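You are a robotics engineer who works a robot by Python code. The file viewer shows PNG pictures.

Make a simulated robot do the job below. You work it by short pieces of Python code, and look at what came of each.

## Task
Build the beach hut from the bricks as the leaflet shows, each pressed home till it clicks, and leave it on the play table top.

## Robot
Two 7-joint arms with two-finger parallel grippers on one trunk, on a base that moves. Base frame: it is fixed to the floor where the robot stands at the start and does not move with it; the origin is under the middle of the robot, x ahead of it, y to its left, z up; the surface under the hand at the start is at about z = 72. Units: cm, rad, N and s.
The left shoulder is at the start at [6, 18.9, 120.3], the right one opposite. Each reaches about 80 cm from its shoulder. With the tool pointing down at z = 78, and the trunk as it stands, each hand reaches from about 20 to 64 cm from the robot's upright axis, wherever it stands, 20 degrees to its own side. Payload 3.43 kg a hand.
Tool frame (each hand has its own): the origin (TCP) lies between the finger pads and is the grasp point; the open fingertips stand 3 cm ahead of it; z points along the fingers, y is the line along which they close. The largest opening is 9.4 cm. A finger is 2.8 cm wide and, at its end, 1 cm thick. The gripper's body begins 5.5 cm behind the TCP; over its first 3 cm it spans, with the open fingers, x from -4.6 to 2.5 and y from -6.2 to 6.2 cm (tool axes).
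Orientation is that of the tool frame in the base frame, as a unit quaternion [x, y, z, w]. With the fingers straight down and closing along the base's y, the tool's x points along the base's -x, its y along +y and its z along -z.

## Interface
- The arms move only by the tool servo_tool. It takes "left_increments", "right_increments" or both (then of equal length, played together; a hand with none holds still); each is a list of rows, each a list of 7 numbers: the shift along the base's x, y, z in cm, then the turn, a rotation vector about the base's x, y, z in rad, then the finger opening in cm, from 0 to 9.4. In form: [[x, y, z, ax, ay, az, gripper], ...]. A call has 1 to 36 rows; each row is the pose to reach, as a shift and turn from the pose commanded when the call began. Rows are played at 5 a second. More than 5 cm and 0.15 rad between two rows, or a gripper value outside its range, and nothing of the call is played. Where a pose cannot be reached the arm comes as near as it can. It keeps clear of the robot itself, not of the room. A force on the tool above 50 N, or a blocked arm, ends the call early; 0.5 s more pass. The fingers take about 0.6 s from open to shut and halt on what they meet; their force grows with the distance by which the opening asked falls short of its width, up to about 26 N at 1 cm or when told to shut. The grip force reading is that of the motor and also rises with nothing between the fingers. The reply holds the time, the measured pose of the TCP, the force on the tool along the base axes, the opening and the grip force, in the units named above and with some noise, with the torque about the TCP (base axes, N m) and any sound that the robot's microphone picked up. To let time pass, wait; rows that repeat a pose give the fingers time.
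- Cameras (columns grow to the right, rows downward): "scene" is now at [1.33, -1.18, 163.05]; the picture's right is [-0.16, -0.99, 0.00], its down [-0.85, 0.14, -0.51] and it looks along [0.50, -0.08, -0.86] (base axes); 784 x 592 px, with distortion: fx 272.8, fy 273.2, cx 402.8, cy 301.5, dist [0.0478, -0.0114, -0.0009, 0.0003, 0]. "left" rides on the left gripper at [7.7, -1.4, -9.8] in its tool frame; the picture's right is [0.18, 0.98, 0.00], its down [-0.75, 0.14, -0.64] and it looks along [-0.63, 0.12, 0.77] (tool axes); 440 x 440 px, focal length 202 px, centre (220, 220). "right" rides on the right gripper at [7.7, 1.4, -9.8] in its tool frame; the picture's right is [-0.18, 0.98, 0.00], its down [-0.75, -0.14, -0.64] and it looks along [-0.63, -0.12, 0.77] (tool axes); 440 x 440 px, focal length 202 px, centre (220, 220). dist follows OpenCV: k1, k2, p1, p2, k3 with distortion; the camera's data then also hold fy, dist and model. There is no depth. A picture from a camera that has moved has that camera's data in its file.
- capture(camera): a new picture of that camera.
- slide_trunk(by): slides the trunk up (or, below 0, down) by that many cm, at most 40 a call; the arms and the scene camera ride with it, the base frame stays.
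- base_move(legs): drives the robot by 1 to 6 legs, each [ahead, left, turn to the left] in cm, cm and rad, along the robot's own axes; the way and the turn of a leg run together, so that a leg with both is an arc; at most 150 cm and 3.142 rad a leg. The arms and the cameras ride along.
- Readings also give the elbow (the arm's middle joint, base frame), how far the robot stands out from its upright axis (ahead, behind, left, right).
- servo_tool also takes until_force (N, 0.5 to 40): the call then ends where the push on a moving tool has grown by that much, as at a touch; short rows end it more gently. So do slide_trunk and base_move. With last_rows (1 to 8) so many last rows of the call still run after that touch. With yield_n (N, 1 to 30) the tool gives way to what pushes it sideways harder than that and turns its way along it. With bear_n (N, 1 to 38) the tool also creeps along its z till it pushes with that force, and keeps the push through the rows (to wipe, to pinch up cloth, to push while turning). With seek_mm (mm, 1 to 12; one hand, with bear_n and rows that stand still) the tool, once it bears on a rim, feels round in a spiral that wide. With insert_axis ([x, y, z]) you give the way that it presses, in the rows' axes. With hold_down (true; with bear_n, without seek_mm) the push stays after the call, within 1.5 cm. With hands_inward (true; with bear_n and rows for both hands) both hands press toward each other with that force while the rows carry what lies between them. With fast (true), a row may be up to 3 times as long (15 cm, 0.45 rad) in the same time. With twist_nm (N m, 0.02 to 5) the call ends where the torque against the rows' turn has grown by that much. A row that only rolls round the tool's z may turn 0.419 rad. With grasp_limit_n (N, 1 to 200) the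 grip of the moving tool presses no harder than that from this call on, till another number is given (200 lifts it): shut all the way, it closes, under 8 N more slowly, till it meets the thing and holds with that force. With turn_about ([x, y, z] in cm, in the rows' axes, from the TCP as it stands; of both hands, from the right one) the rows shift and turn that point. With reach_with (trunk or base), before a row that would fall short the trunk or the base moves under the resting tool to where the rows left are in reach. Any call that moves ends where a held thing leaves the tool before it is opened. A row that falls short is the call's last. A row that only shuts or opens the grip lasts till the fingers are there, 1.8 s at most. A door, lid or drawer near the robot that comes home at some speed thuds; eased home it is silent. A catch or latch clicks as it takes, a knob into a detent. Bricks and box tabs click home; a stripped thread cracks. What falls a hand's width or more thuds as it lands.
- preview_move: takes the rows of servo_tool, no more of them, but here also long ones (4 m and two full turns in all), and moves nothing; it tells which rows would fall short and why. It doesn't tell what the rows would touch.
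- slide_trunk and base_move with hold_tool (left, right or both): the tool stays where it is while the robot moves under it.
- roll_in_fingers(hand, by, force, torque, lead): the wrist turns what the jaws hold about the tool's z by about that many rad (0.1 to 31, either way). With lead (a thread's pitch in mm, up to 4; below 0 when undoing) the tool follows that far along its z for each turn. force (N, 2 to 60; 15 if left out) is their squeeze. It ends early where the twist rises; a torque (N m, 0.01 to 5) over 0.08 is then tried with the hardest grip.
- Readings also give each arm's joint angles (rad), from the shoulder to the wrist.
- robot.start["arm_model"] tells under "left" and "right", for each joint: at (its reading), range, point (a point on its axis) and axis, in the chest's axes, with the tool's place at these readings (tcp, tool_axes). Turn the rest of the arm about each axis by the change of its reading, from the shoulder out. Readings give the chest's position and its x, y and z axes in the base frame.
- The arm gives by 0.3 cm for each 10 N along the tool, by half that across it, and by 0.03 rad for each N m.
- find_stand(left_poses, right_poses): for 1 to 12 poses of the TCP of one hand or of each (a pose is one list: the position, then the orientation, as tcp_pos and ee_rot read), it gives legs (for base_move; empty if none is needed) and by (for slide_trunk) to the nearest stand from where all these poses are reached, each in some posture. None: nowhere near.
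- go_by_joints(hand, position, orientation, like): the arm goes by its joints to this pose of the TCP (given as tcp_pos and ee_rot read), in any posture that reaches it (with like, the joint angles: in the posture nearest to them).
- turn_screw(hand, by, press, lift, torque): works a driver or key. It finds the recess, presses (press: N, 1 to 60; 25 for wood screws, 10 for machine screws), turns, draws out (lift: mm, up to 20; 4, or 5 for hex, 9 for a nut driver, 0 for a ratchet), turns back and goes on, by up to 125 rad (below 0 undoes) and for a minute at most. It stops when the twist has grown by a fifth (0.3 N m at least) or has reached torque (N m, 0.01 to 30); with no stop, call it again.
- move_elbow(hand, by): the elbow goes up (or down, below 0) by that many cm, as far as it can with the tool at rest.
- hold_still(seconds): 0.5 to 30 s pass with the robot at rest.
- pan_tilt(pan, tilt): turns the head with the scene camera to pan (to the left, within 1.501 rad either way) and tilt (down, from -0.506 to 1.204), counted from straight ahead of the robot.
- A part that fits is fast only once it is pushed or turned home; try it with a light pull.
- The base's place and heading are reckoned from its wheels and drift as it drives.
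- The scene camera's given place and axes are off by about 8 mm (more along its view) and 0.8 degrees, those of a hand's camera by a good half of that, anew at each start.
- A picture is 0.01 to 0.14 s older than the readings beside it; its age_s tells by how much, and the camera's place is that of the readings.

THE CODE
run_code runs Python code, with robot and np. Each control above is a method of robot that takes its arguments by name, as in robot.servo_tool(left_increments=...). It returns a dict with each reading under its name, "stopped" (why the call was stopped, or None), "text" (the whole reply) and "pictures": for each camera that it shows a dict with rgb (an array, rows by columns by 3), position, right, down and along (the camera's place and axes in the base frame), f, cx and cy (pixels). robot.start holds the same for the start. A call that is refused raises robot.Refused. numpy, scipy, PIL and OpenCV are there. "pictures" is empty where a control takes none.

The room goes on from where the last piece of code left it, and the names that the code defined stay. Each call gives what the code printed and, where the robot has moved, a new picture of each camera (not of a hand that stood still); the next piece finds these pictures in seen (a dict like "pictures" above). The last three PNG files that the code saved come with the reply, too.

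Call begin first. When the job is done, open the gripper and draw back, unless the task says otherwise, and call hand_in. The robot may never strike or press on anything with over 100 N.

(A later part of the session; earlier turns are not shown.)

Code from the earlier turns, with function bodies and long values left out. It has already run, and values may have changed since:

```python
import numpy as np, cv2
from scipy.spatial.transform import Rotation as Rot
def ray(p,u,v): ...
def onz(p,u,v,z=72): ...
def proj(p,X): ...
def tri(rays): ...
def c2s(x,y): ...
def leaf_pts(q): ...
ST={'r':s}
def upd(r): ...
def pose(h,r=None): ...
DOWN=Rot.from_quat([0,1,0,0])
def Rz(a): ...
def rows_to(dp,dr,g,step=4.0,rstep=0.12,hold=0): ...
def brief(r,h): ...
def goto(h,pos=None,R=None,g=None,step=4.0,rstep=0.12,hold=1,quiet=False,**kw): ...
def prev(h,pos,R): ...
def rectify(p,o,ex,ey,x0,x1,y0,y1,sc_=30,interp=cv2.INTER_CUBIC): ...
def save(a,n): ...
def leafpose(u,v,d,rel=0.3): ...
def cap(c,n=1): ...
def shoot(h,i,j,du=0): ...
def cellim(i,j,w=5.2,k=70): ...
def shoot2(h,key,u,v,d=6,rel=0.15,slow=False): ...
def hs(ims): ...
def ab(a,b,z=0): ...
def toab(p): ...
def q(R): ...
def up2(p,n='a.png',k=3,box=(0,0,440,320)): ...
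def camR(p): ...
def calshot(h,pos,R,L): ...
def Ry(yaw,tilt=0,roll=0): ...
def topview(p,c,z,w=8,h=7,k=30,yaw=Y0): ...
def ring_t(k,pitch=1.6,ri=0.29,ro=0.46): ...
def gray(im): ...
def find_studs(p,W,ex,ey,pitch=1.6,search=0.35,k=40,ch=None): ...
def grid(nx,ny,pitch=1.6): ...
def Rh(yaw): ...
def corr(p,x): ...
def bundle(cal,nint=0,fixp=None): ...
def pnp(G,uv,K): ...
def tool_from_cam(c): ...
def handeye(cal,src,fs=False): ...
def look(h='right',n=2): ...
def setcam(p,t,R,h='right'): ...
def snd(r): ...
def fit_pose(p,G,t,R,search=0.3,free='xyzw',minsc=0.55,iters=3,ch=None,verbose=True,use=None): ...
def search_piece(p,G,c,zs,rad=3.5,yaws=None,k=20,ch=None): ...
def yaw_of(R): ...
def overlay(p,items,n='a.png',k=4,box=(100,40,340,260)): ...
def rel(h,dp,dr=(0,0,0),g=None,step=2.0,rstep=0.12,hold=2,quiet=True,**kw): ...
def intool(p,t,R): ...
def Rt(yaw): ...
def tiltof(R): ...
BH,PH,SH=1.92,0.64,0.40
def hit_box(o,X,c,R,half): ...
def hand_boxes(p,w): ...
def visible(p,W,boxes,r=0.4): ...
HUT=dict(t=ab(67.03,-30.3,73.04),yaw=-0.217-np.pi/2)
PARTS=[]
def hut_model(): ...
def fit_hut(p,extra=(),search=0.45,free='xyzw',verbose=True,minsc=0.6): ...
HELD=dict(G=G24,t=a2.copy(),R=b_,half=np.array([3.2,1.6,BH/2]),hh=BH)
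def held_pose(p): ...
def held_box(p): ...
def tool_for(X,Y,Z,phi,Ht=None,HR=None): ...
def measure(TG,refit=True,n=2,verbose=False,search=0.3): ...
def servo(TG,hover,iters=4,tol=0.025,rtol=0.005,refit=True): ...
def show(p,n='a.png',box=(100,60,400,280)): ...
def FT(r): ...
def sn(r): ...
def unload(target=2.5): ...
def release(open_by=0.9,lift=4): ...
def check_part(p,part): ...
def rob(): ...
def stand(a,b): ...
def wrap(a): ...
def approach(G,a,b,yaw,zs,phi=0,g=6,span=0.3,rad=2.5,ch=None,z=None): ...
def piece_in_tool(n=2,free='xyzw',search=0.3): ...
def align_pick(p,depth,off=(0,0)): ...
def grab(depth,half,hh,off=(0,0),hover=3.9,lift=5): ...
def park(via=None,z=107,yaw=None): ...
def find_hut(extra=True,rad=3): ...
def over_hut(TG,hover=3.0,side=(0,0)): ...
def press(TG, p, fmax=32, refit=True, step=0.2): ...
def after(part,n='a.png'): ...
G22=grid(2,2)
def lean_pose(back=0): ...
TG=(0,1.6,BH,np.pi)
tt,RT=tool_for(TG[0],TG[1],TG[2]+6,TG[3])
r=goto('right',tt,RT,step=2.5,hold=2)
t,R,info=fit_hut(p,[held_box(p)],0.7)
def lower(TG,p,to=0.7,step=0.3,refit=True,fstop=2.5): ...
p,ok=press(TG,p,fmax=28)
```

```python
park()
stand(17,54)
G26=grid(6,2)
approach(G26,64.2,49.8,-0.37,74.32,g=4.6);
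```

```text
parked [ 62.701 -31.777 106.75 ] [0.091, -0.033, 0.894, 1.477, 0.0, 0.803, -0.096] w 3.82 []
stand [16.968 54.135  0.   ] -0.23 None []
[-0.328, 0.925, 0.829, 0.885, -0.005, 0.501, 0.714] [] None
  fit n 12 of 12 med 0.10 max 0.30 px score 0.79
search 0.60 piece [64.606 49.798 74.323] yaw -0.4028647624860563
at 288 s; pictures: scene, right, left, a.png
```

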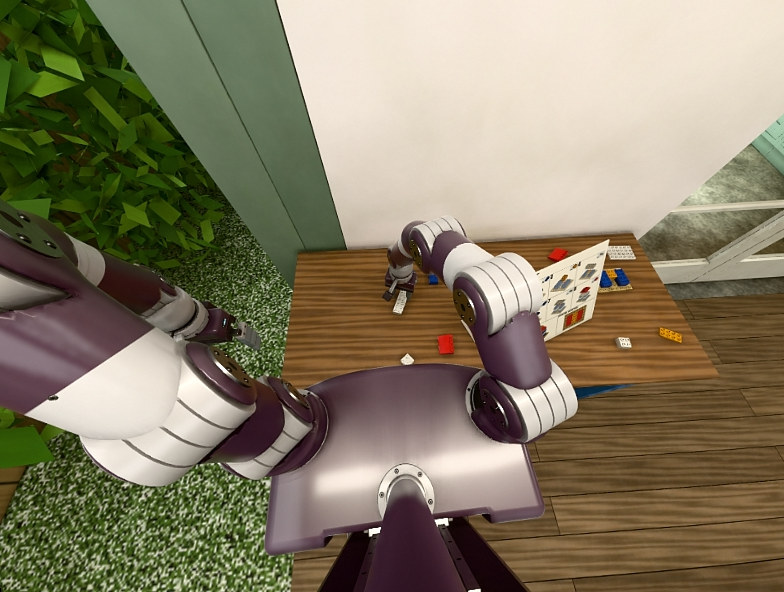

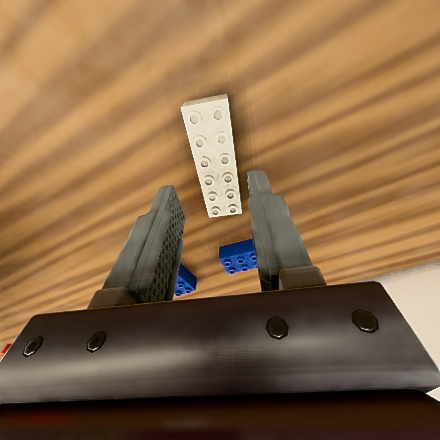

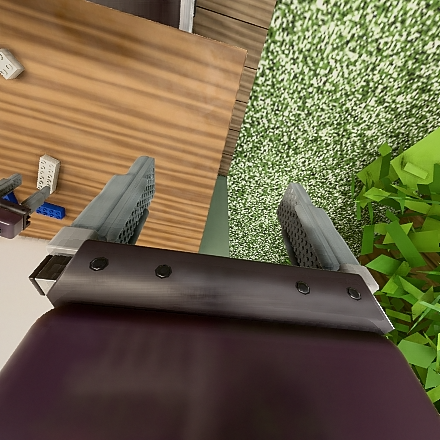

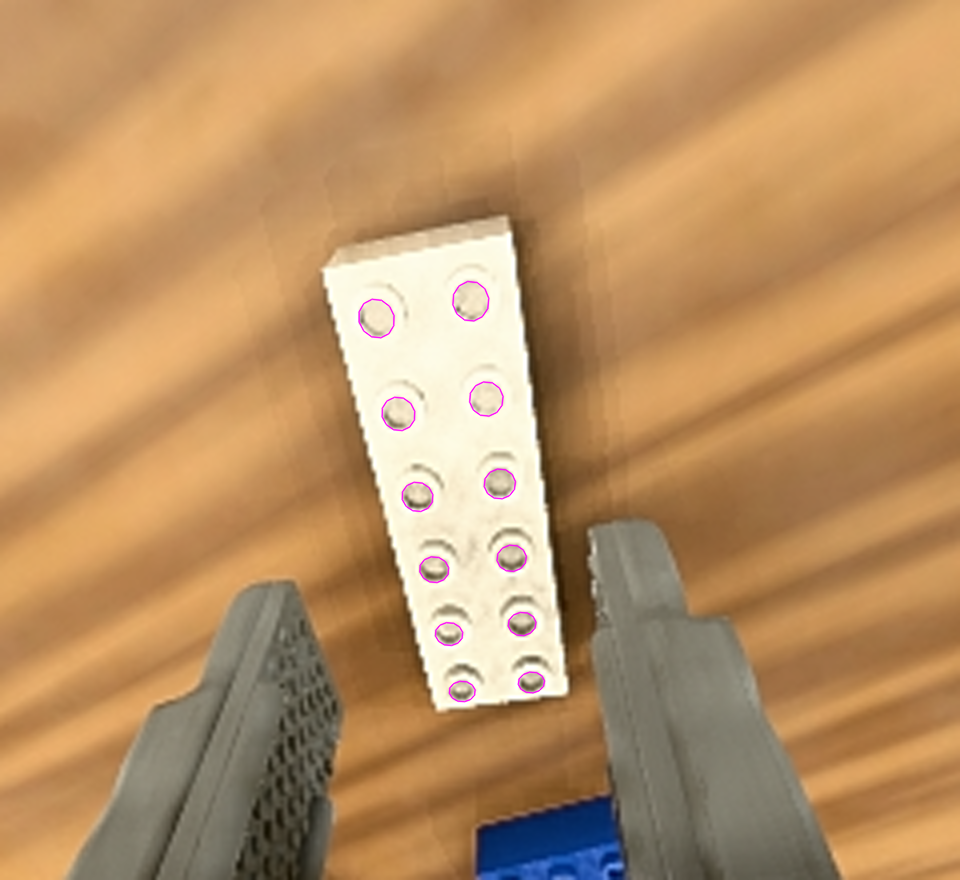

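```python
grab(0.95,[4.8,1.6,BH/2],BH)
park()
stand(21,-9)
TG=(0,1.6,2*BH,np.pi)
over_hut(TG,2.0)
p=look('right',2)
t,R,info=fit_hut(p,[held_box(p)],0.7); print(toab(t),HUT['yaw']+np.pi/2)
p['info']=info; show(p,'b.png',box=(80,40,380,280))
```

```text
in tool [0.076 0.074 6.342] rot [-0.001  0.002  0.027] n 12 med 0.10 j6 0.501
  in tool [-0.118 -0.012  3.846] rot [ 0.002 -0.005  0.004] n 12 med 0.11 j6 0.487
  in tool [0.08  0.042 1.245] rot [ 0.002  0.001 -0.004] n 12 med 0.12 j6 0.473
  in tool [ 0.039 -0.028  0.95 ] rot [0.001 0.002 0.005] n 12 med 0.10 j6 0.475
F [0.6, -0.2, 0.0] T [-0.01, -0.03, 0.0] []
closed 3.08 26.3 F [-0.3, -0.7, -0.2] T [-0.03, 0.0, 0.0] []
  in tool [ 0.014 -0.039  0.95 ] rot [-0.001  0.002 -0.002] n 11 med 0.18 j6 0.478
lifted 3.08 F [-0.4, 0.5, -0.1] T [-0.02, -0.03, -0.01] []
  fit n 11 of 12 med 0.14 max 0.43 px score 0.82
in hand [ 0.012 -0.041  0.958] [-0.001  0.002 -0.002]
parked [ 59.124  32.691 106.87 ] [0.08, 0.007, 0.831, 1.511, -0.003, 0.791, -0.08] w 3.08 []
stand [20.909 -8.287  0.   ] -0.236 None []
[0.087, 0.721, 0.866, 1.096, 0.0, 0.457, -1.669] []
  fit n 21 of 21 med 0.22 max 0.41 px score 0.76
[ 66.318 -30.52   73.039] -0.23538580344607163
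at 308 s; pictures: scene, right, left, a.png, b.png
```

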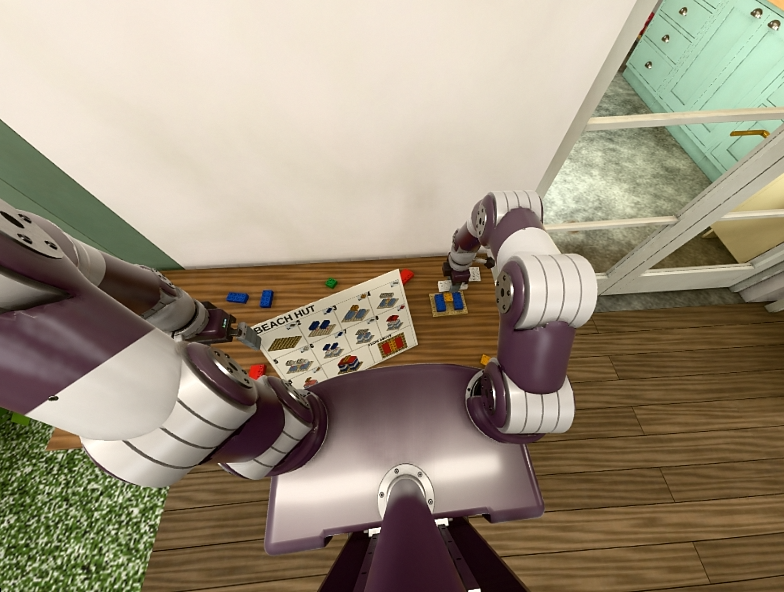

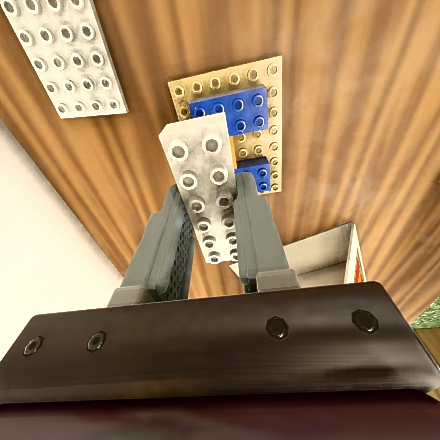

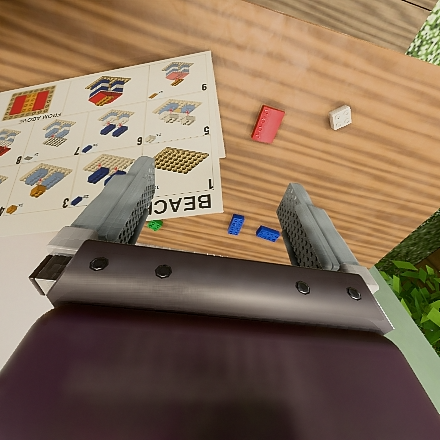

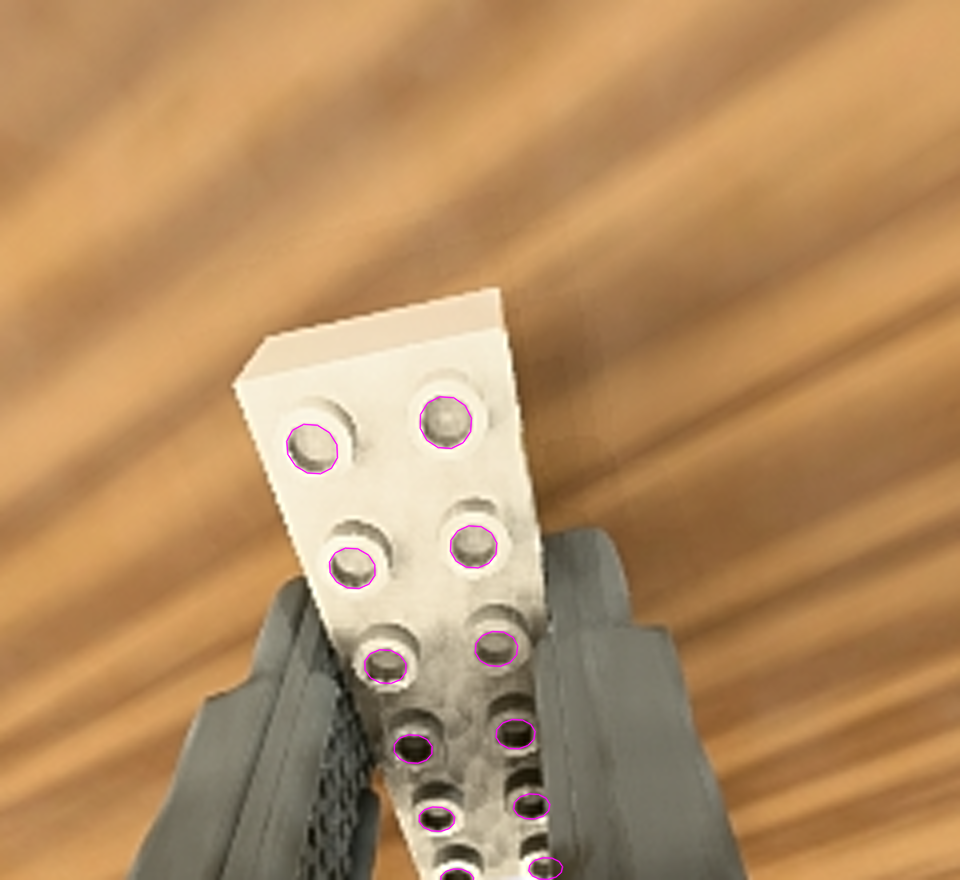

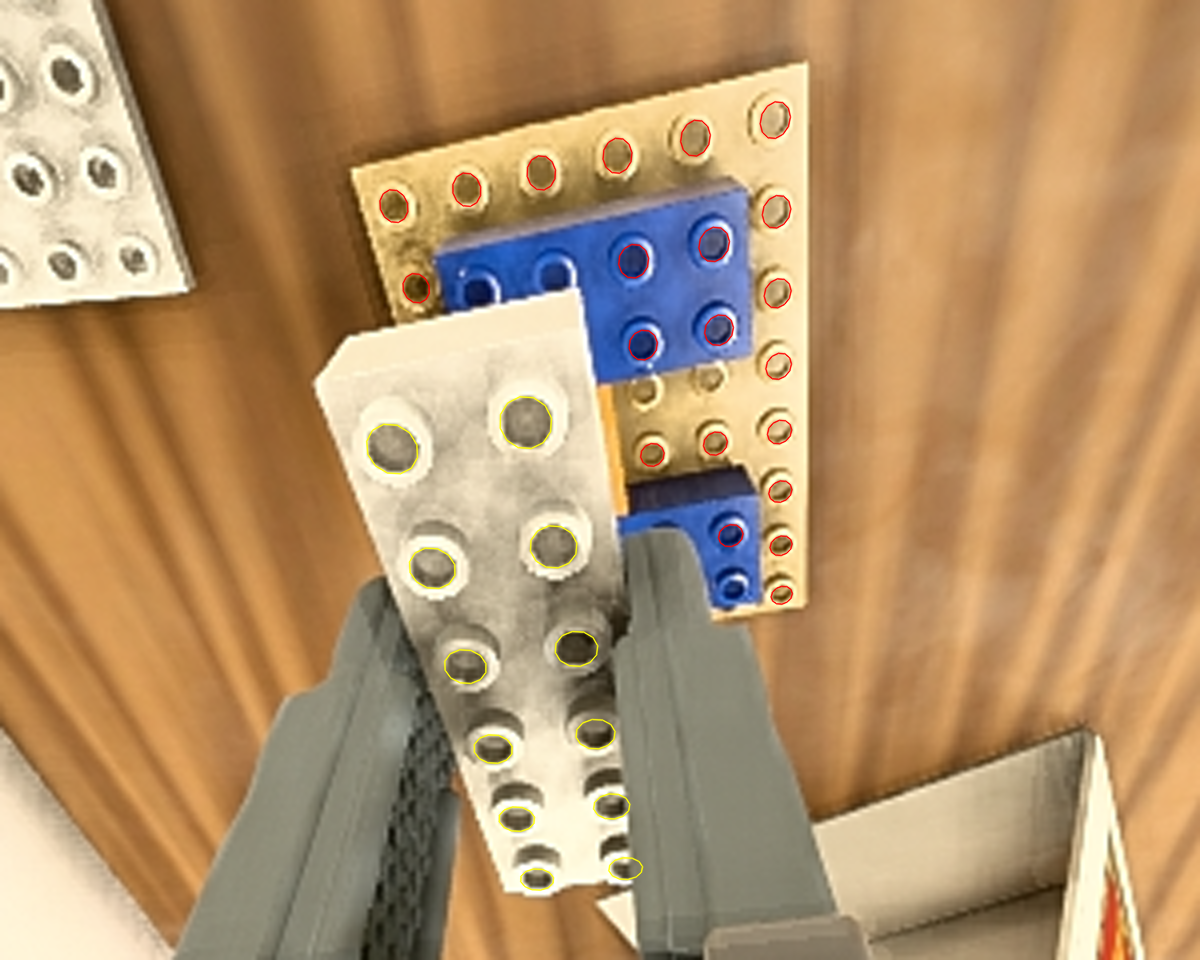

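```python
def servo(TG,hover,iters=4,tol=0.025,rtol=0.005,refit=True):
    p=measure(TG,refit)
    for i in range(iters):
        e=p['e']-[0,0,hover]
        if np.abs(e[:2]).max()<tol and abs(e[2])<0.15 and abs(p['er'][2])<rtol and np.abs(p['er'][:2]).max()<0.008: break
        dr=-p['er']*np.where(np.abs(p['er'])>0.012,1,0.55)*(np.abs(p['er'])>0.003)
        e=e*np.where(np.abs(e)>0.12,1,0.65)
        dp=-Rz(HUT['yaw']).apply(e)
        ht,hR=held_pose(p); arm=ht+hR.apply([0,0,-HELD['hh']-SH])-p['tool'][0]
        dp-=np.cross(dr,arm)
        rel('right',dp,dr,step=1,hold=3)
        p=measure(TG,refit)
    return p
p=servo(TG,2.5,2,tol=0.12,rtol=0.01)
p=servo(TG,0.75,7,tol=0.03,rtol=0.004)
p,ok=press(TG,p,fmax=40); print(ok)
show(p,'b.png',box=(80,30,380,280))
```

```text
err [0.325 0.168 7.083] rot [-0.001  0.003  0.01 ] hutn 21 med 0.22 | inhand d [ 0.002  0.013 -0.002] yaw 0.0007 n 11
err [0.073 0.086 2.521] rot [-0.001  0.003  0.009] hutn 14 med 0.12 | inhand d [ 0.002  0.011 -0.002] yaw 0.0007 n 11
err [0.073 0.086 2.522] rot [-0.001  0.003  0.009] hutn 14 med 0.12 | inhand d [ 0.002  0.011 -0.001] yaw 0.0007 n 11
err [-0.003  0.05   0.63 ] rot [-0.001  0.004  0.001] hutn 12 med 0.19 | inhand d [ 0.003  0.011 -0.001] yaw 0.0009 n 11
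err [-0.027  0.05   0.732] rot [-0.002  0.004  0.001] hutn 11 med 0.13 | inhand d [ 0.003  0.011 -0.001] yaw 0.0009 n 11
err [-0.027  0.047  0.727] rot [-0.002  0.004  0.001] hutn 14 med 0.18 | inhand d [ 0.003  0.012 -0.001] yaw 0.0010 n 11
err [ 0.014 -0.062  0.801] rot [-0.004 -0.003  0.   ] hutn 14 med 0.21 | inhand d [ 0.004  0.012 -0.001] yaw 0.0010 n 11
err [-0.017  0.002  0.716] rot [-0.004 -0.003  0.001] hutn 12 med 0.14 | inhand d [0.004 0.012 0.   ] yaw 0.0011 n 11
F [-0.4, 0.0, -1.3] T [-0.01, 0.02, -0.02] []
err [ 0.055 -0.028  0.52 ] rot [-0.004 -0.003  0.001] hutn 13 med 0.15 | inhand d [ 0.004  0.012 -0.001] yaw 0.0011 n 11
F [0.3, -0.6, 1.3] T [0.02, 0.01, 0.01] []
err [-0.022  0.007  0.352] rot [-0.004 -0.002  0.003] hutn 16 med 0.18 | inhand d [ 0.004  0.012 -0.001] yaw 0.0012 n 11
F [-1.7, -1.4, 5.3] T [0.03, -0.02, 0.06] []
err [-0.029  0.013  0.328] rot [-0.003 -0.003  0.004] hutn 13 med 0.15 | inhand d [ 0.005  0.013 -0.001] yaw 0.0011 n 11
F [-0.7, -1.2, 9.5] T [0.03, 0.08, 0.01] []
err [-0.027  0.012  0.317] rot [-0.003 -0.004  0.004] hutn 14 med 0.19 | inhand d [ 0.005  0.013 -0.002] yaw 0.0012 n 11
F [-2.6, -1.8, 13.7] T [-0.06, 0.14, 0.0] []
err [-0.027  0.011  0.301] rot [-0.003 -0.004  0.004] hutn 14 med 0.19 | inhand d [ 0.006  0.015 -0.005] yaw 0.0009 n 11
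F [-2.5, 1.3, 15.7] T [0.26, 0.05, 0.08] []
err [-0.028  0.011  0.293] rot [-0.003 -0.004  0.004] hutn 14 med 0.19 | inhand d [ 0.006  0.015 -0.005] yaw 0.0009 n 11
F [-5.2, 0.4, 23.8] T [0.0, 0.19, -0.04] []
err [-0.027  0.012  0.28 ] rot [-0.003 -0.006  0.004] hutn 12 med 0.16 | inhand d [ 0.008  0.016 -0.009] yaw 0.0012 n 11
F [-3.1, 0.4, 24.6] T [0.13, 0.08, 0.09] []
err [-0.026  0.013  0.266] rot [-0.004 -0.008  0.004] hutn 14 med 0.18 | inhand d [ 0.01   0.017 -0.012] yaw 0.0010 n 11
F [-1.6, 3.2, 29.5] T [0.12, 0.06, 0.13] []
err [-0.02   0.013  0.242] rot [-0.006 -0.013  0.004] hutn 14 med 0.18 | inhand d [ 0.023  0.016 -0.041] yaw 0.0015 n 12
F [-2.1, 0.8, 25.5] T [-0.07, 0.13, 0.01] []
err [-0.012  0.02  -0.146] rot [-0.007 -0.012  0.005] hutn 14 med 0.19 | inhand d [ 0.048  0.021 -0.218] yaw 0.0033 n 12
slips
False
at 323 s; pictures: scene, right, b.png
```

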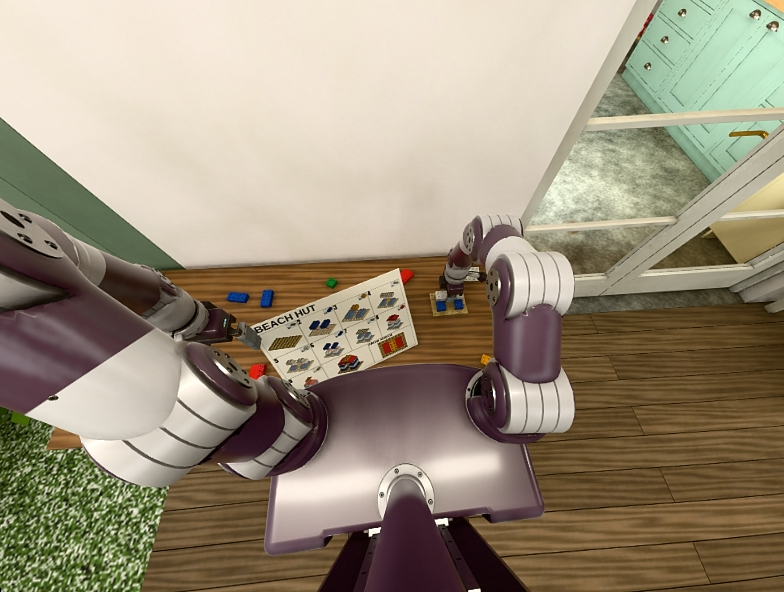

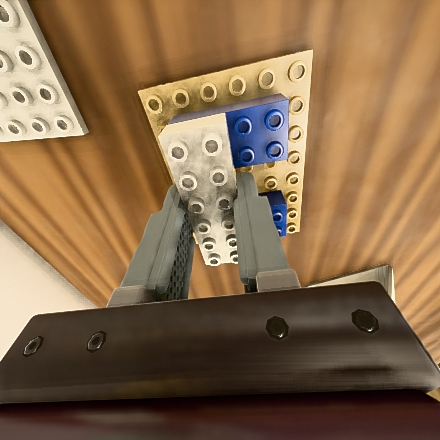

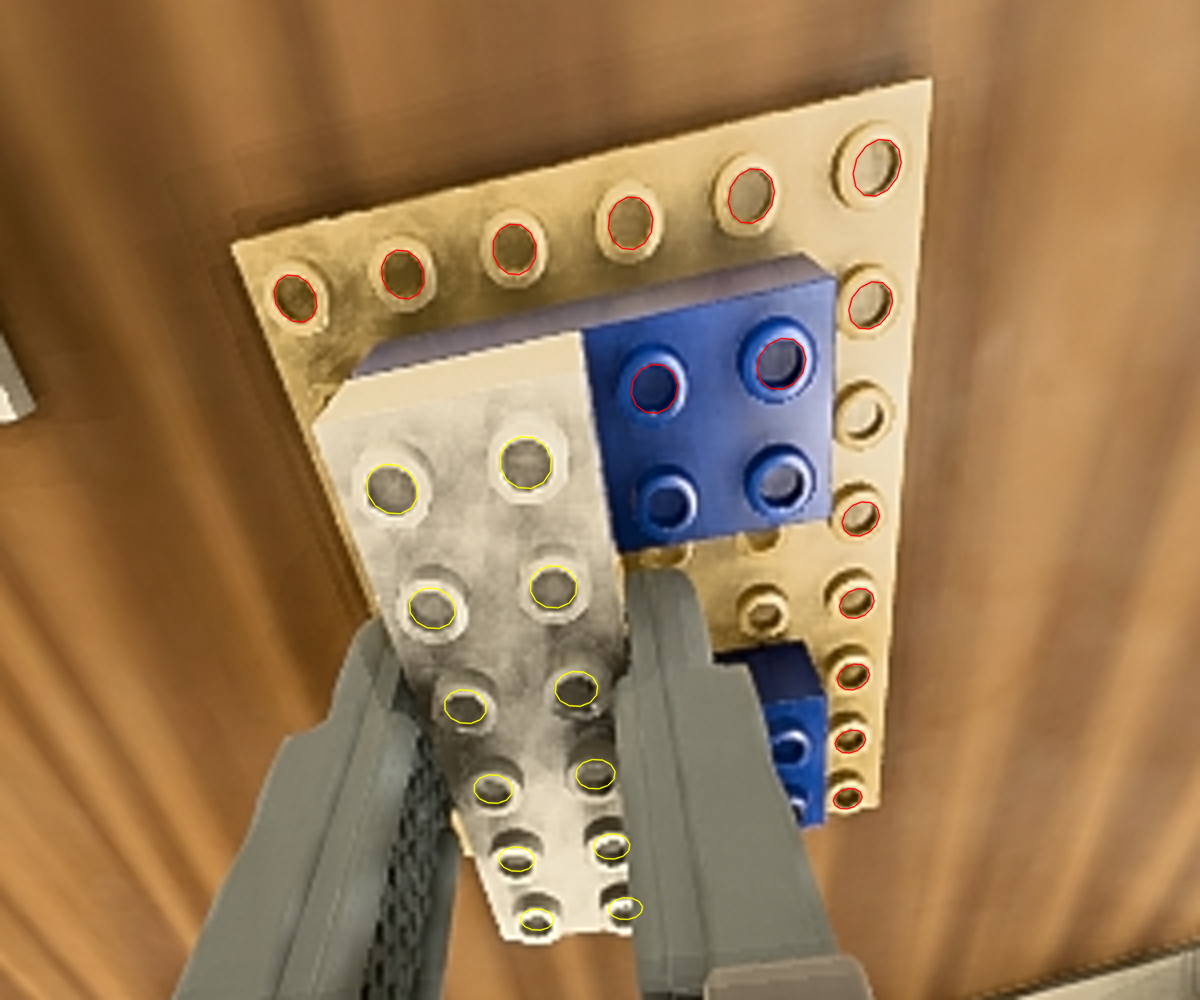

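```python
HELD['t']=p['held'][0].copy()
ck=False
for k in range(2):
    r=rel('right',[0,0,-0.12],hold=3); print(FT(r),sn(r)); ck=any('click' in l for l in snd(r))
    p=measure(TG)
    if ck: break
print(ck)
```

```text
F [-1.6, 0.6, 28.0] T [-0.02, 0.12, 0.04] []
err [ 0.035 -0.006  0.063] rot [-0.007 -0.012  0.005] hutn 14 med 0.20 | inhand d [-0.001 -0.001 -0.003] yaw 0.0035 n 12
F [-3.8, -1.7, 28.9] T [-0.03, 0.14, 0.0] []
err [ 0.032 -0.005  0.032] rot [-0.01  -0.011  0.004] hutn 13 med 0.17 | inhand d [ 0.007  0.003 -0.034] yaw 0.0030 n 12
False
at 325 s; pictures: scene
```

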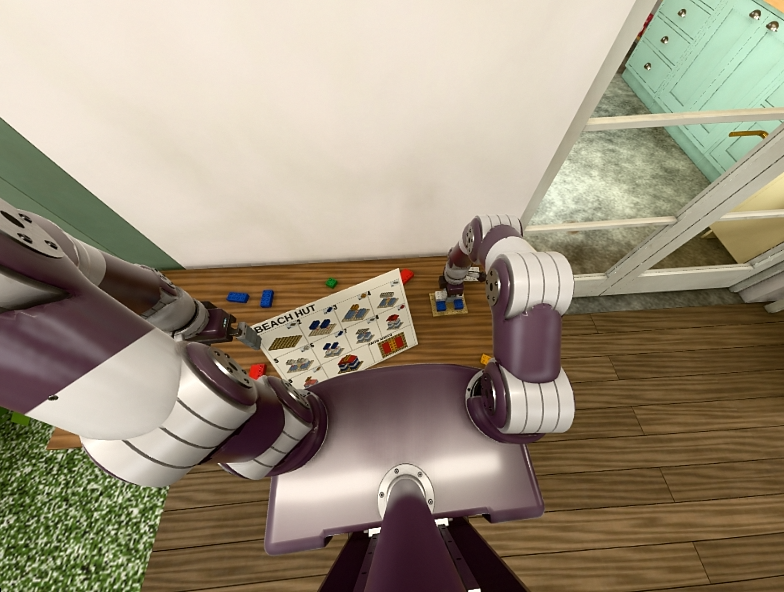

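```python
def top_press(X,Y,Z,phi,fmax=40,g=0,step=0.2,extra=1,lift=3,fin=None):
    """Z: stud-top height in hut frame of the surface pressed"""
    Rw=Rt(HUT['yaw']+phi)
    tgt=lambda h:HUT['t']+Rz(HUT['yaw']).apply([X,Y,Z+3+h])
    goto('right',tgt(1.5),Rw,g=g,step=2,hold=3,quiet=True)
    p=look('right',2); fit_hut(p,verbose=False); tt,RT=p['tool']
    Rw=Rt(HUT['yaw']+phi)
    rel('right',tgt(0.3)-tt,(Rw*RT.inv()).as_rotvec(),step=0.6,hold=3)
    p=look('right',2); fit_hut(p,verbose=False); e=Rz(-HUT['yaw']).apply(p['tool'][0]-tgt(0)); print('  tip off',e)
    d=-Rz(HUT['yaw']).apply(e*[0.8,0.8,0]); ck=False; left=None
    for k in range(25):
        F=np.array(ST['r']['right_ft_force']); lat=np.where(np.abs(F[:2])>1.2,F[:2]*0.01,0)+(d[:2] if k==0 else 0)
        st=step if F[2]<fmax-7 else step*0.6
        r=rel('right',[lat[0],lat[1],-st],hold=3)
        p=look('right',1); fit_hut(p,verbose=False); e=Rz(-HUT['yaw']).apply(p['tool'][0]-tgt(0))
        print('  ',FT(r),'tip',e,sn(r))
        if any('click' in l for l in snd(r)):
            ck=True; left=extra
        elif left is not None: left-=1
        if left==0 or r['stopped'] or r['right_ft_force'][2]>fmax or e[2]<-0.7: break
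    unload()
    r=rel('right',[0,0,lift],step=1.0); print('  lift',FT(r),sn(r))
    return ck
release(0.9)
after(('white26',0,1.6,2*BH,6,2,BH,G26))
ck=top_press(0,1.6,2*BH,np.pi,fmax=40); print(ck)
```

```text
unload F [-0.1, -2.7, 14.2] T [-0.22, 0.07, -0.01] []
  unload F [0.1, -1.8, 5.6] T [-0.28, 0.02, 0.0] []
  unload F [0.5, 0.4, 4.2] T [-0.21, -0.07, -0.02] []
  unload F [1.5, 1.1, 1.6] T [0.07, -0.16, 0.04] []
  open 3.97 F [-0.1, -0.5, -0.2] T [-0.01, -0.01, 0.0] []
  lift F [-0.1, 0.1, 0.2] T [0.03, 0.01, 0.0] []
  fit n 29 of 29 med 0.14 max 0.46 px score 0.79
[ 66.12  -30.562  73.07 ] -0.2364989263677284
  check white26 off [-0.008 -0.003 -0.012] yaw 0.0008 n 12 med 0.08
  tip off [-0.008  0.005  0.225]
   F [-0.3, -0.8, 0.3] T [-0.03, -0.01, 0.0] tip [-0.039 -0.019  0.05 ] []
   F [-1.6, -0.5, 5.1] T [0.02, -0.02, -0.01] tip [-0.041 -0.03   0.016] []
   F [-2.0, -2.2, 9.5] T [0.01, -0.02, 0.0] tip [-0.041 -0.025  0.006] []
   F [-3.4, -0.9, 14.2] T [0.05, -0.05, 0.02] tip [-0.044 -0.02  -0.008] []
   F [-1.8, 0.6, 18.5] T [0.12, 0.07, 0.0] tip [-0.044 -0.021 -0.019] ['heard: click']
   F [-3.2, -2.2, 23.2] T [0.08, 0.12, 0.0] tip [-0.043 -0.02  -0.019] []
  unload F [-0.3, -2.0, 7.3] T [0.02, 0.01, 0.05] []
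  unload F [-1.9, -0.7, 4.4] T [0.03, 0.06, 0.0] []
  unload F [-0.4, -0.6, 1.0] T [-0.02, -0.01, 0.0] []
  lift F [0.4, -1.1, -0.2] T [-0.01, 0.0, -0.01] []
True
at 341 s; pictures: scene, right, a.png
```

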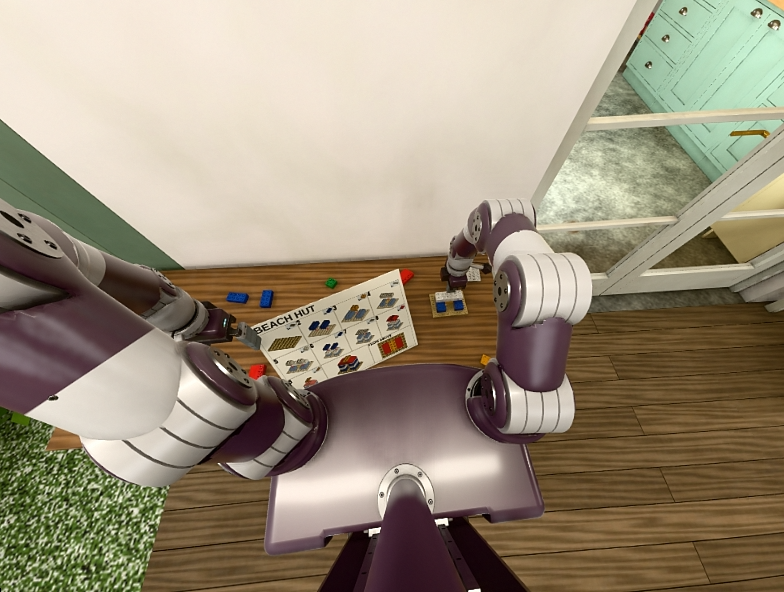

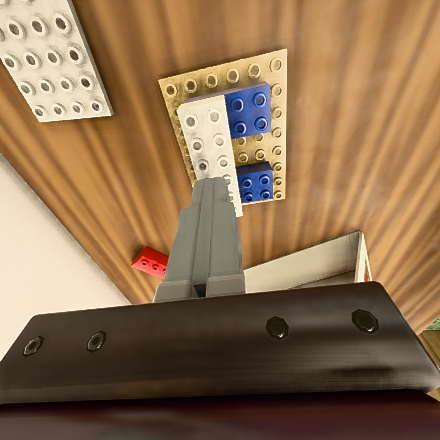

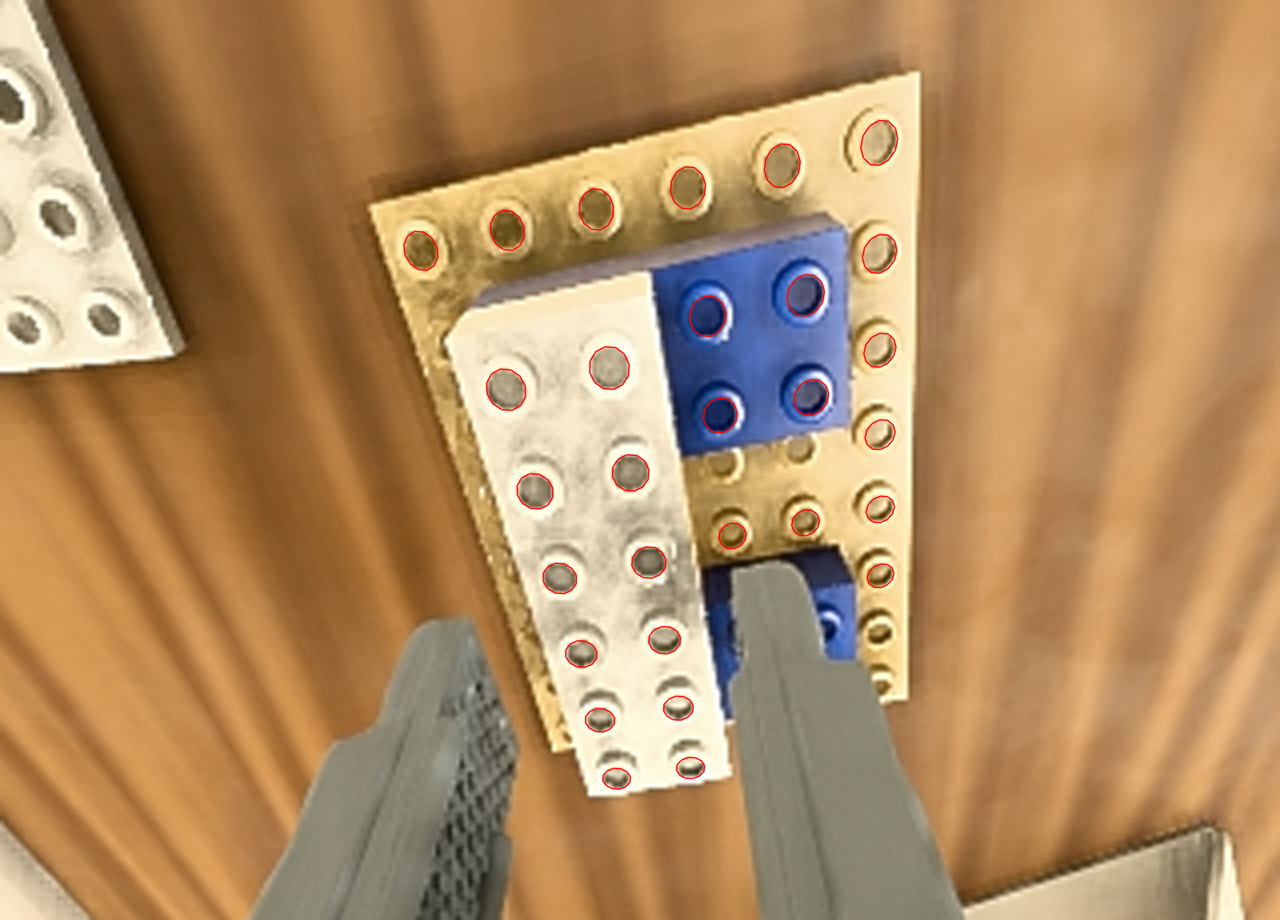

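```python
print(top_press(3.2,1.6,2*BH,np.pi,fmax=24,step=0.3))
print(top_press(-3.2,1.6,2*BH,np.pi,fmax=24,step=0.3))
goto('right',HUT['t']+[0,0,13],Rt(HUT['yaw']+np.pi),g=7,step=2,hold=3)
p=look('right',3); t,R,info=fit_hut(p); print(toab(t))
for part in PARTS:
    if part[0]=='white26': check_part(p,part)
overlay(p,[(info['G'],t,R,(255,0,0))],box=(60,30,380,260))
```

```text
tip off [-0.025 -0.089  0.308]
   F [-0.4, 1.1, 0.0] T [-0.03, -0.06, -0.03] tip [0.064 0.066 0.072] []
   F [-1.3, -1.2, 5.6] T [0.06, -0.01, -0.03] tip [0.048 0.065 0.001] []
   F [-1.4, -0.8, 12.3] T [0.06, 0.03, 0.03] tip [0.051 0.067 0.002] []
   F [-4.7, -0.9, 18.6] T [0.11, 0.11, 0.02] tip [ 0.054  0.074 -0.007] []
   F [-2.0, -1.0, 23.0] T [0.13, 0.12, 0.06] tip [ 0.05   0.069 -0.009] []
   F [-3.1, 1.7, 27.6] T [0.2, 0.17, -0.02] tip [ 0.052  0.08  -0.025] []
  unload F [-1.8, -1.4, 12.1] T [0.06, 0.05, -0.01] []
  unload F [1.3, -0.6, 3.3] T [0.03, -0.04, -0.04] []
  lift F [0.2, -0.1, 0.2] T [-0.01, -0.03, -0.07] []
False
  tip off [ 0.027 -0.03   0.432]
   F [0.3, 0.1, 0.2] T [-0.02, -0.03, 0.03] tip [ 0.055 -0.006  0.056] []
   F [-1.6, -0.4, 6.2] T [-0.01, 0.06, 0.02] tip [ 0.045 -0.004 -0.009] []
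   F [-0.6, 1.1, 16.0] T [0.01, 0.13, -0.03] tip [ 0.044  0.    -0.015] []
   F [-3.1, -1.3, 21.7] T [-0.08, 0.19, -0.06] tip [ 0.023  0.005 -0.04 ] []
   F [-3.4, 1.0, 24.1] T [-0.05, 0.22, -0.01] tip [ 0.024  0.005 -0.036] []
  unload F [0.4, 1.7, 8.5] T [-0.02, 0.04, -0.06] []
  unload F [1.0, 1.2, 4.4] T [-0.04, 0.04, -0.02] []
  unload F [0.5, -0.9, 2.2] T [-0.04, 0.0, 0.0] []
  lift F [-0.5, -0.3, 0.2] T [0.02, -0.01, -0.01] []
False
right p [ 56.98 -45.33  85.97] rv [-0.002  0.002  1.337] F [0.4, 0.5, -0.7] T [-0.01, 0.01, 0.0] w 7.04 gf 0.0 stop None
  fit n 35 of 35 med 0.11 max 0.36 px score 0.82
[ 66.067 -30.466  73.068]
  check white26 off [-0.012  0.004 -0.022] yaw 0.0022 n 12 med 0.08
at 363 s; pictures: scene, right, a.png
```

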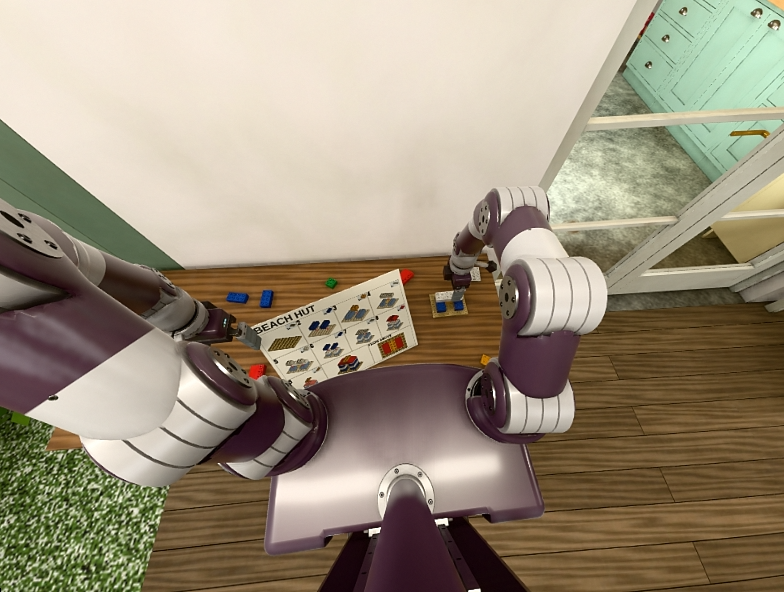

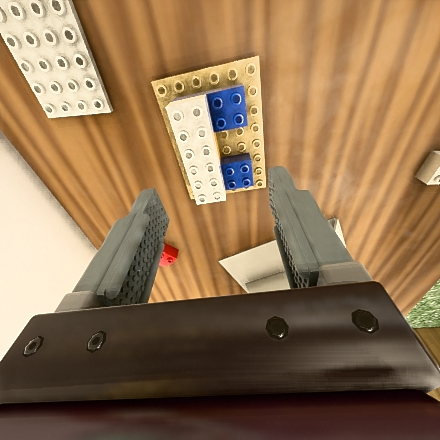

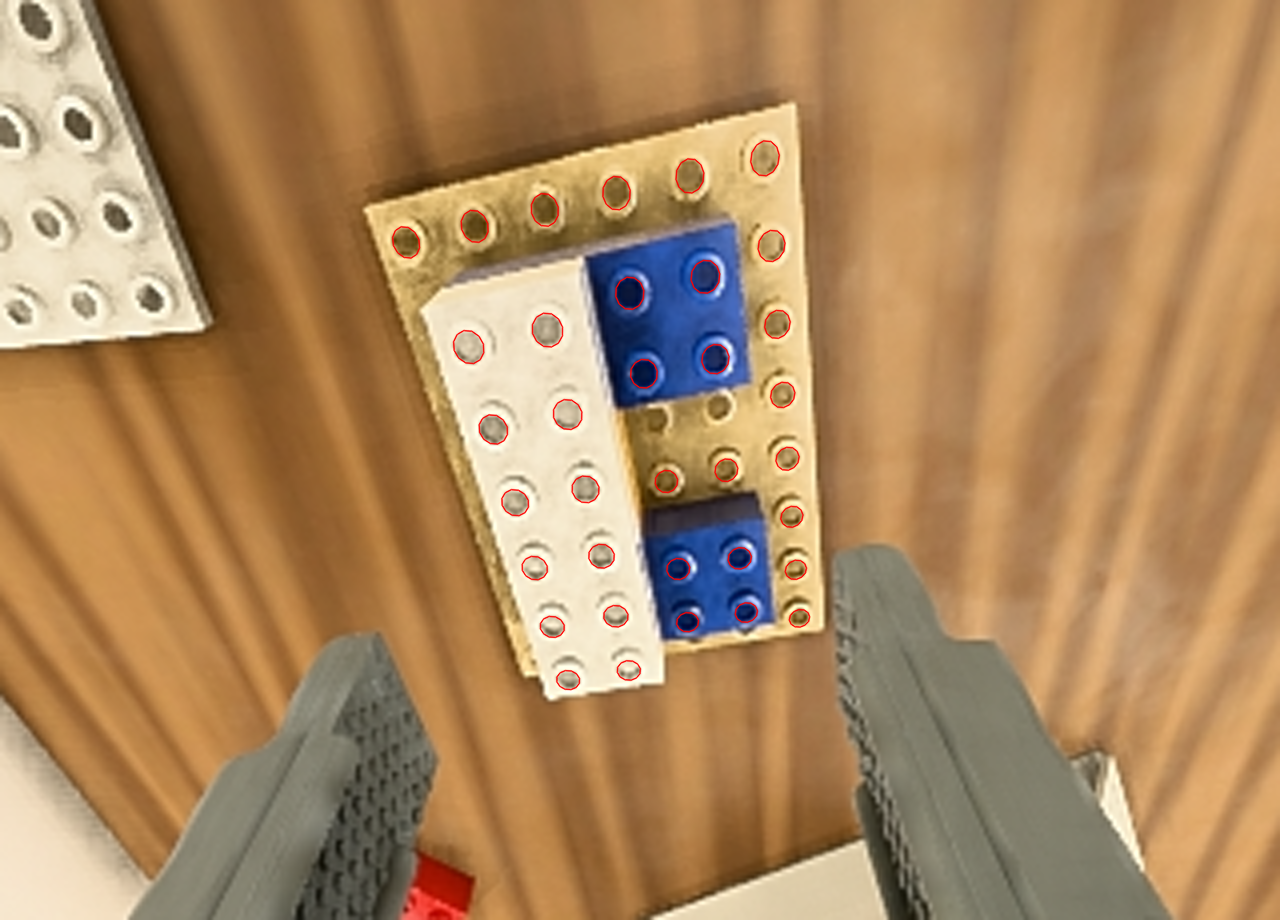

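```python
park()
stand(0,-8)
r=goto('right',ab(42,-26,95),Ry(0),g=7,step=3)
p=look('right',2)
save(topview(p,ab(44,-30),74,w=16,h=10,k=30),'b.png')
```

```text
parked [ 62.885 -30.342 106.9  ] [0.08, 0.037, 0.785, 1.536, -0.005, 0.784, -0.077] w 7.04 []
stand [-0.61  -8.447  0.   ] -0.232 None []
right p [ 34.28 -35.05  95.13] rv [ 0.    -0.004 -0.241] F [0.4, -0.2, 0.2] T [0.01, -0.03, 0.0] w 7.04 gf 0.0 stop None
at 372 s; pictures: scene, right, left, b.png
```

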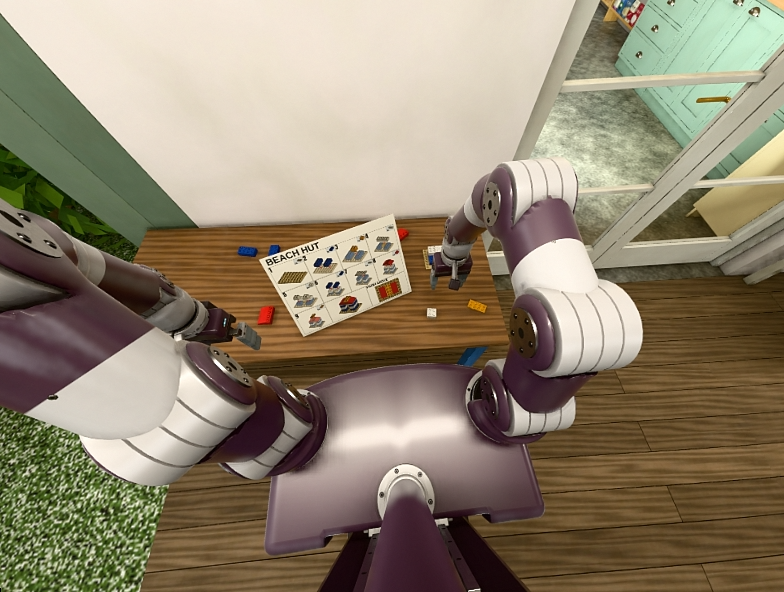

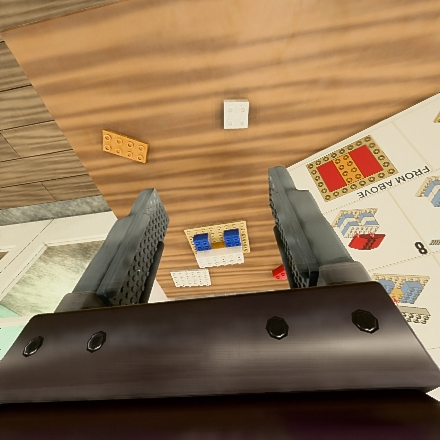

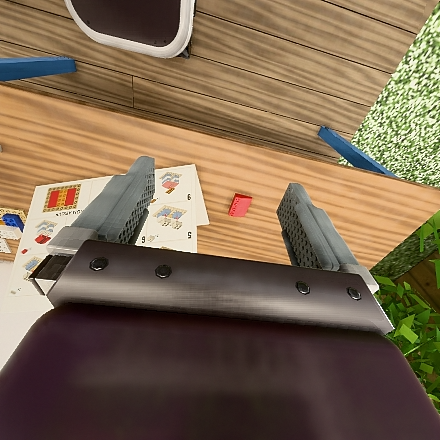

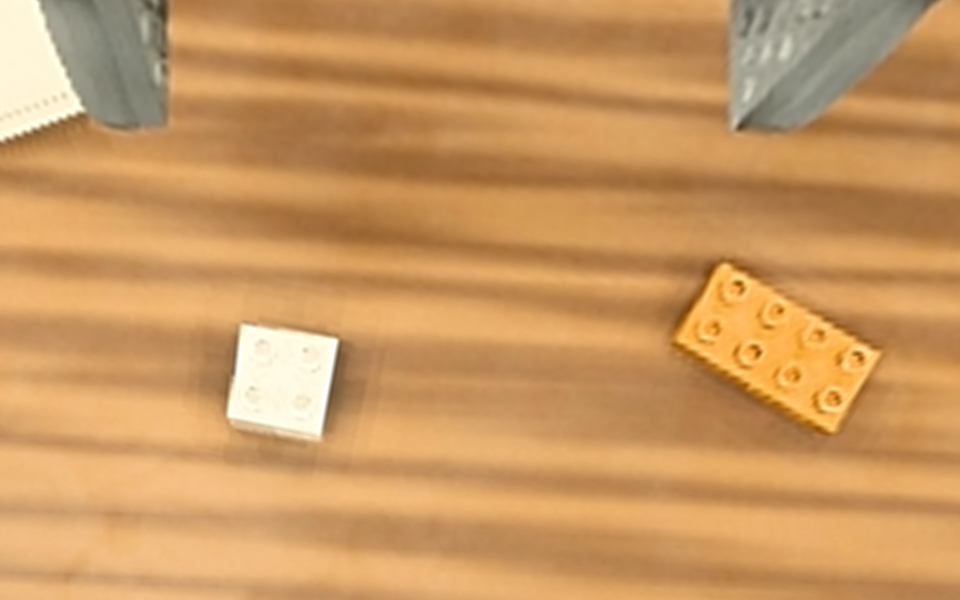

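```python
approach(G22,41.5,-23.4,-0.17,74.32,g=4.6,rad=1.2)
assert ST['r']['right_joint angles'][5]>0.2
grab(1.2,[1.6,1.6,BH/2],BH,off=(-0.08,0))
park()
stand(20,-9)
TG=(3.2,-1.6,2*BH,np.pi/2)
over_hut(TG,2.0)
p=look('right',2)
t,R,info=fit_hut(p,[held_box(p)],0.7); print(toab(t),HUT['yaw']+np.pi/2)
p['info']=info; show(p,'b.png',box=(80,40,380,280))
```

```text
[-0.089, 0.74, 0.969, 1.166, 0.005, 0.262, 0.255] [] None
  fit n 4 of 4 med 0.06 max 0.08 px score 0.83
search 0.65 piece [ 41.491 -23.289  74.261] yaw -0.17025474609118346
  in tool [0.552 0.168 6.127] rot [0.002 0.003 0.005] n 4 med 0.05 j6 0.262
  in tool [0.003 0.045 3.701] rot [0.001 0.004 0.003] n 4 med 0.15 j6 0.227
  in tool [-0.177 -0.032  1.672] rot [-0.005  0.001 -0.001] n 4 med 0.13 j6 0.215
  in tool [0.07  0.052 1.103] rot [ 0.004 -0.    -0.002] n 4 med 0.09 j6 0.216
F [0.4, 0.3, 0.5] T [0.02, -0.01, 0.02] []
  in tool [-0.119 -0.049  1.248] rot [-0.006 -0.001  0.001] n 4 med 0.07 j6 0.216
F [0.0, 0.0, 0.7] T [-0.01, -0.04, 0.0] []
closed 3.04 25.9 F [-0.3, 0.3, 0.7] T [0.06, -0.03, 0.02] []
  in tool [-0.149 -0.043  1.257] rot [-0.005 -0.002  0.005] n 4 med 0.22 j6 0.22
lifted 3.04 F [0.0, 0.4, -0.6] T [-0.01, 0.02, -0.01] []
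  fit n 4 of 4 med 0.22 max 0.38 px score 0.70
in hand [-0.154 -0.043  1.257] [-0.005 -0.002 -0.002]
parked [ 41.521 -30.083 106.9  ] [0.089, 0.059, 0.738, 1.569, 0.003, 0.778, -0.093] w 3.04 []
stand [19.876 -8.859  0.   ] -0.245 None []
[0.148, 0.66, 0.878, 1.236, -0.017, 0.368, -0.138] []
  fit n 27 of 27 med 0.13 max 0.37 px score 0.80
[ 65.971 -30.424  73.155] -0.23553125575215006
at 390 s; pictures: scene, right, left, a.png, b.png
```

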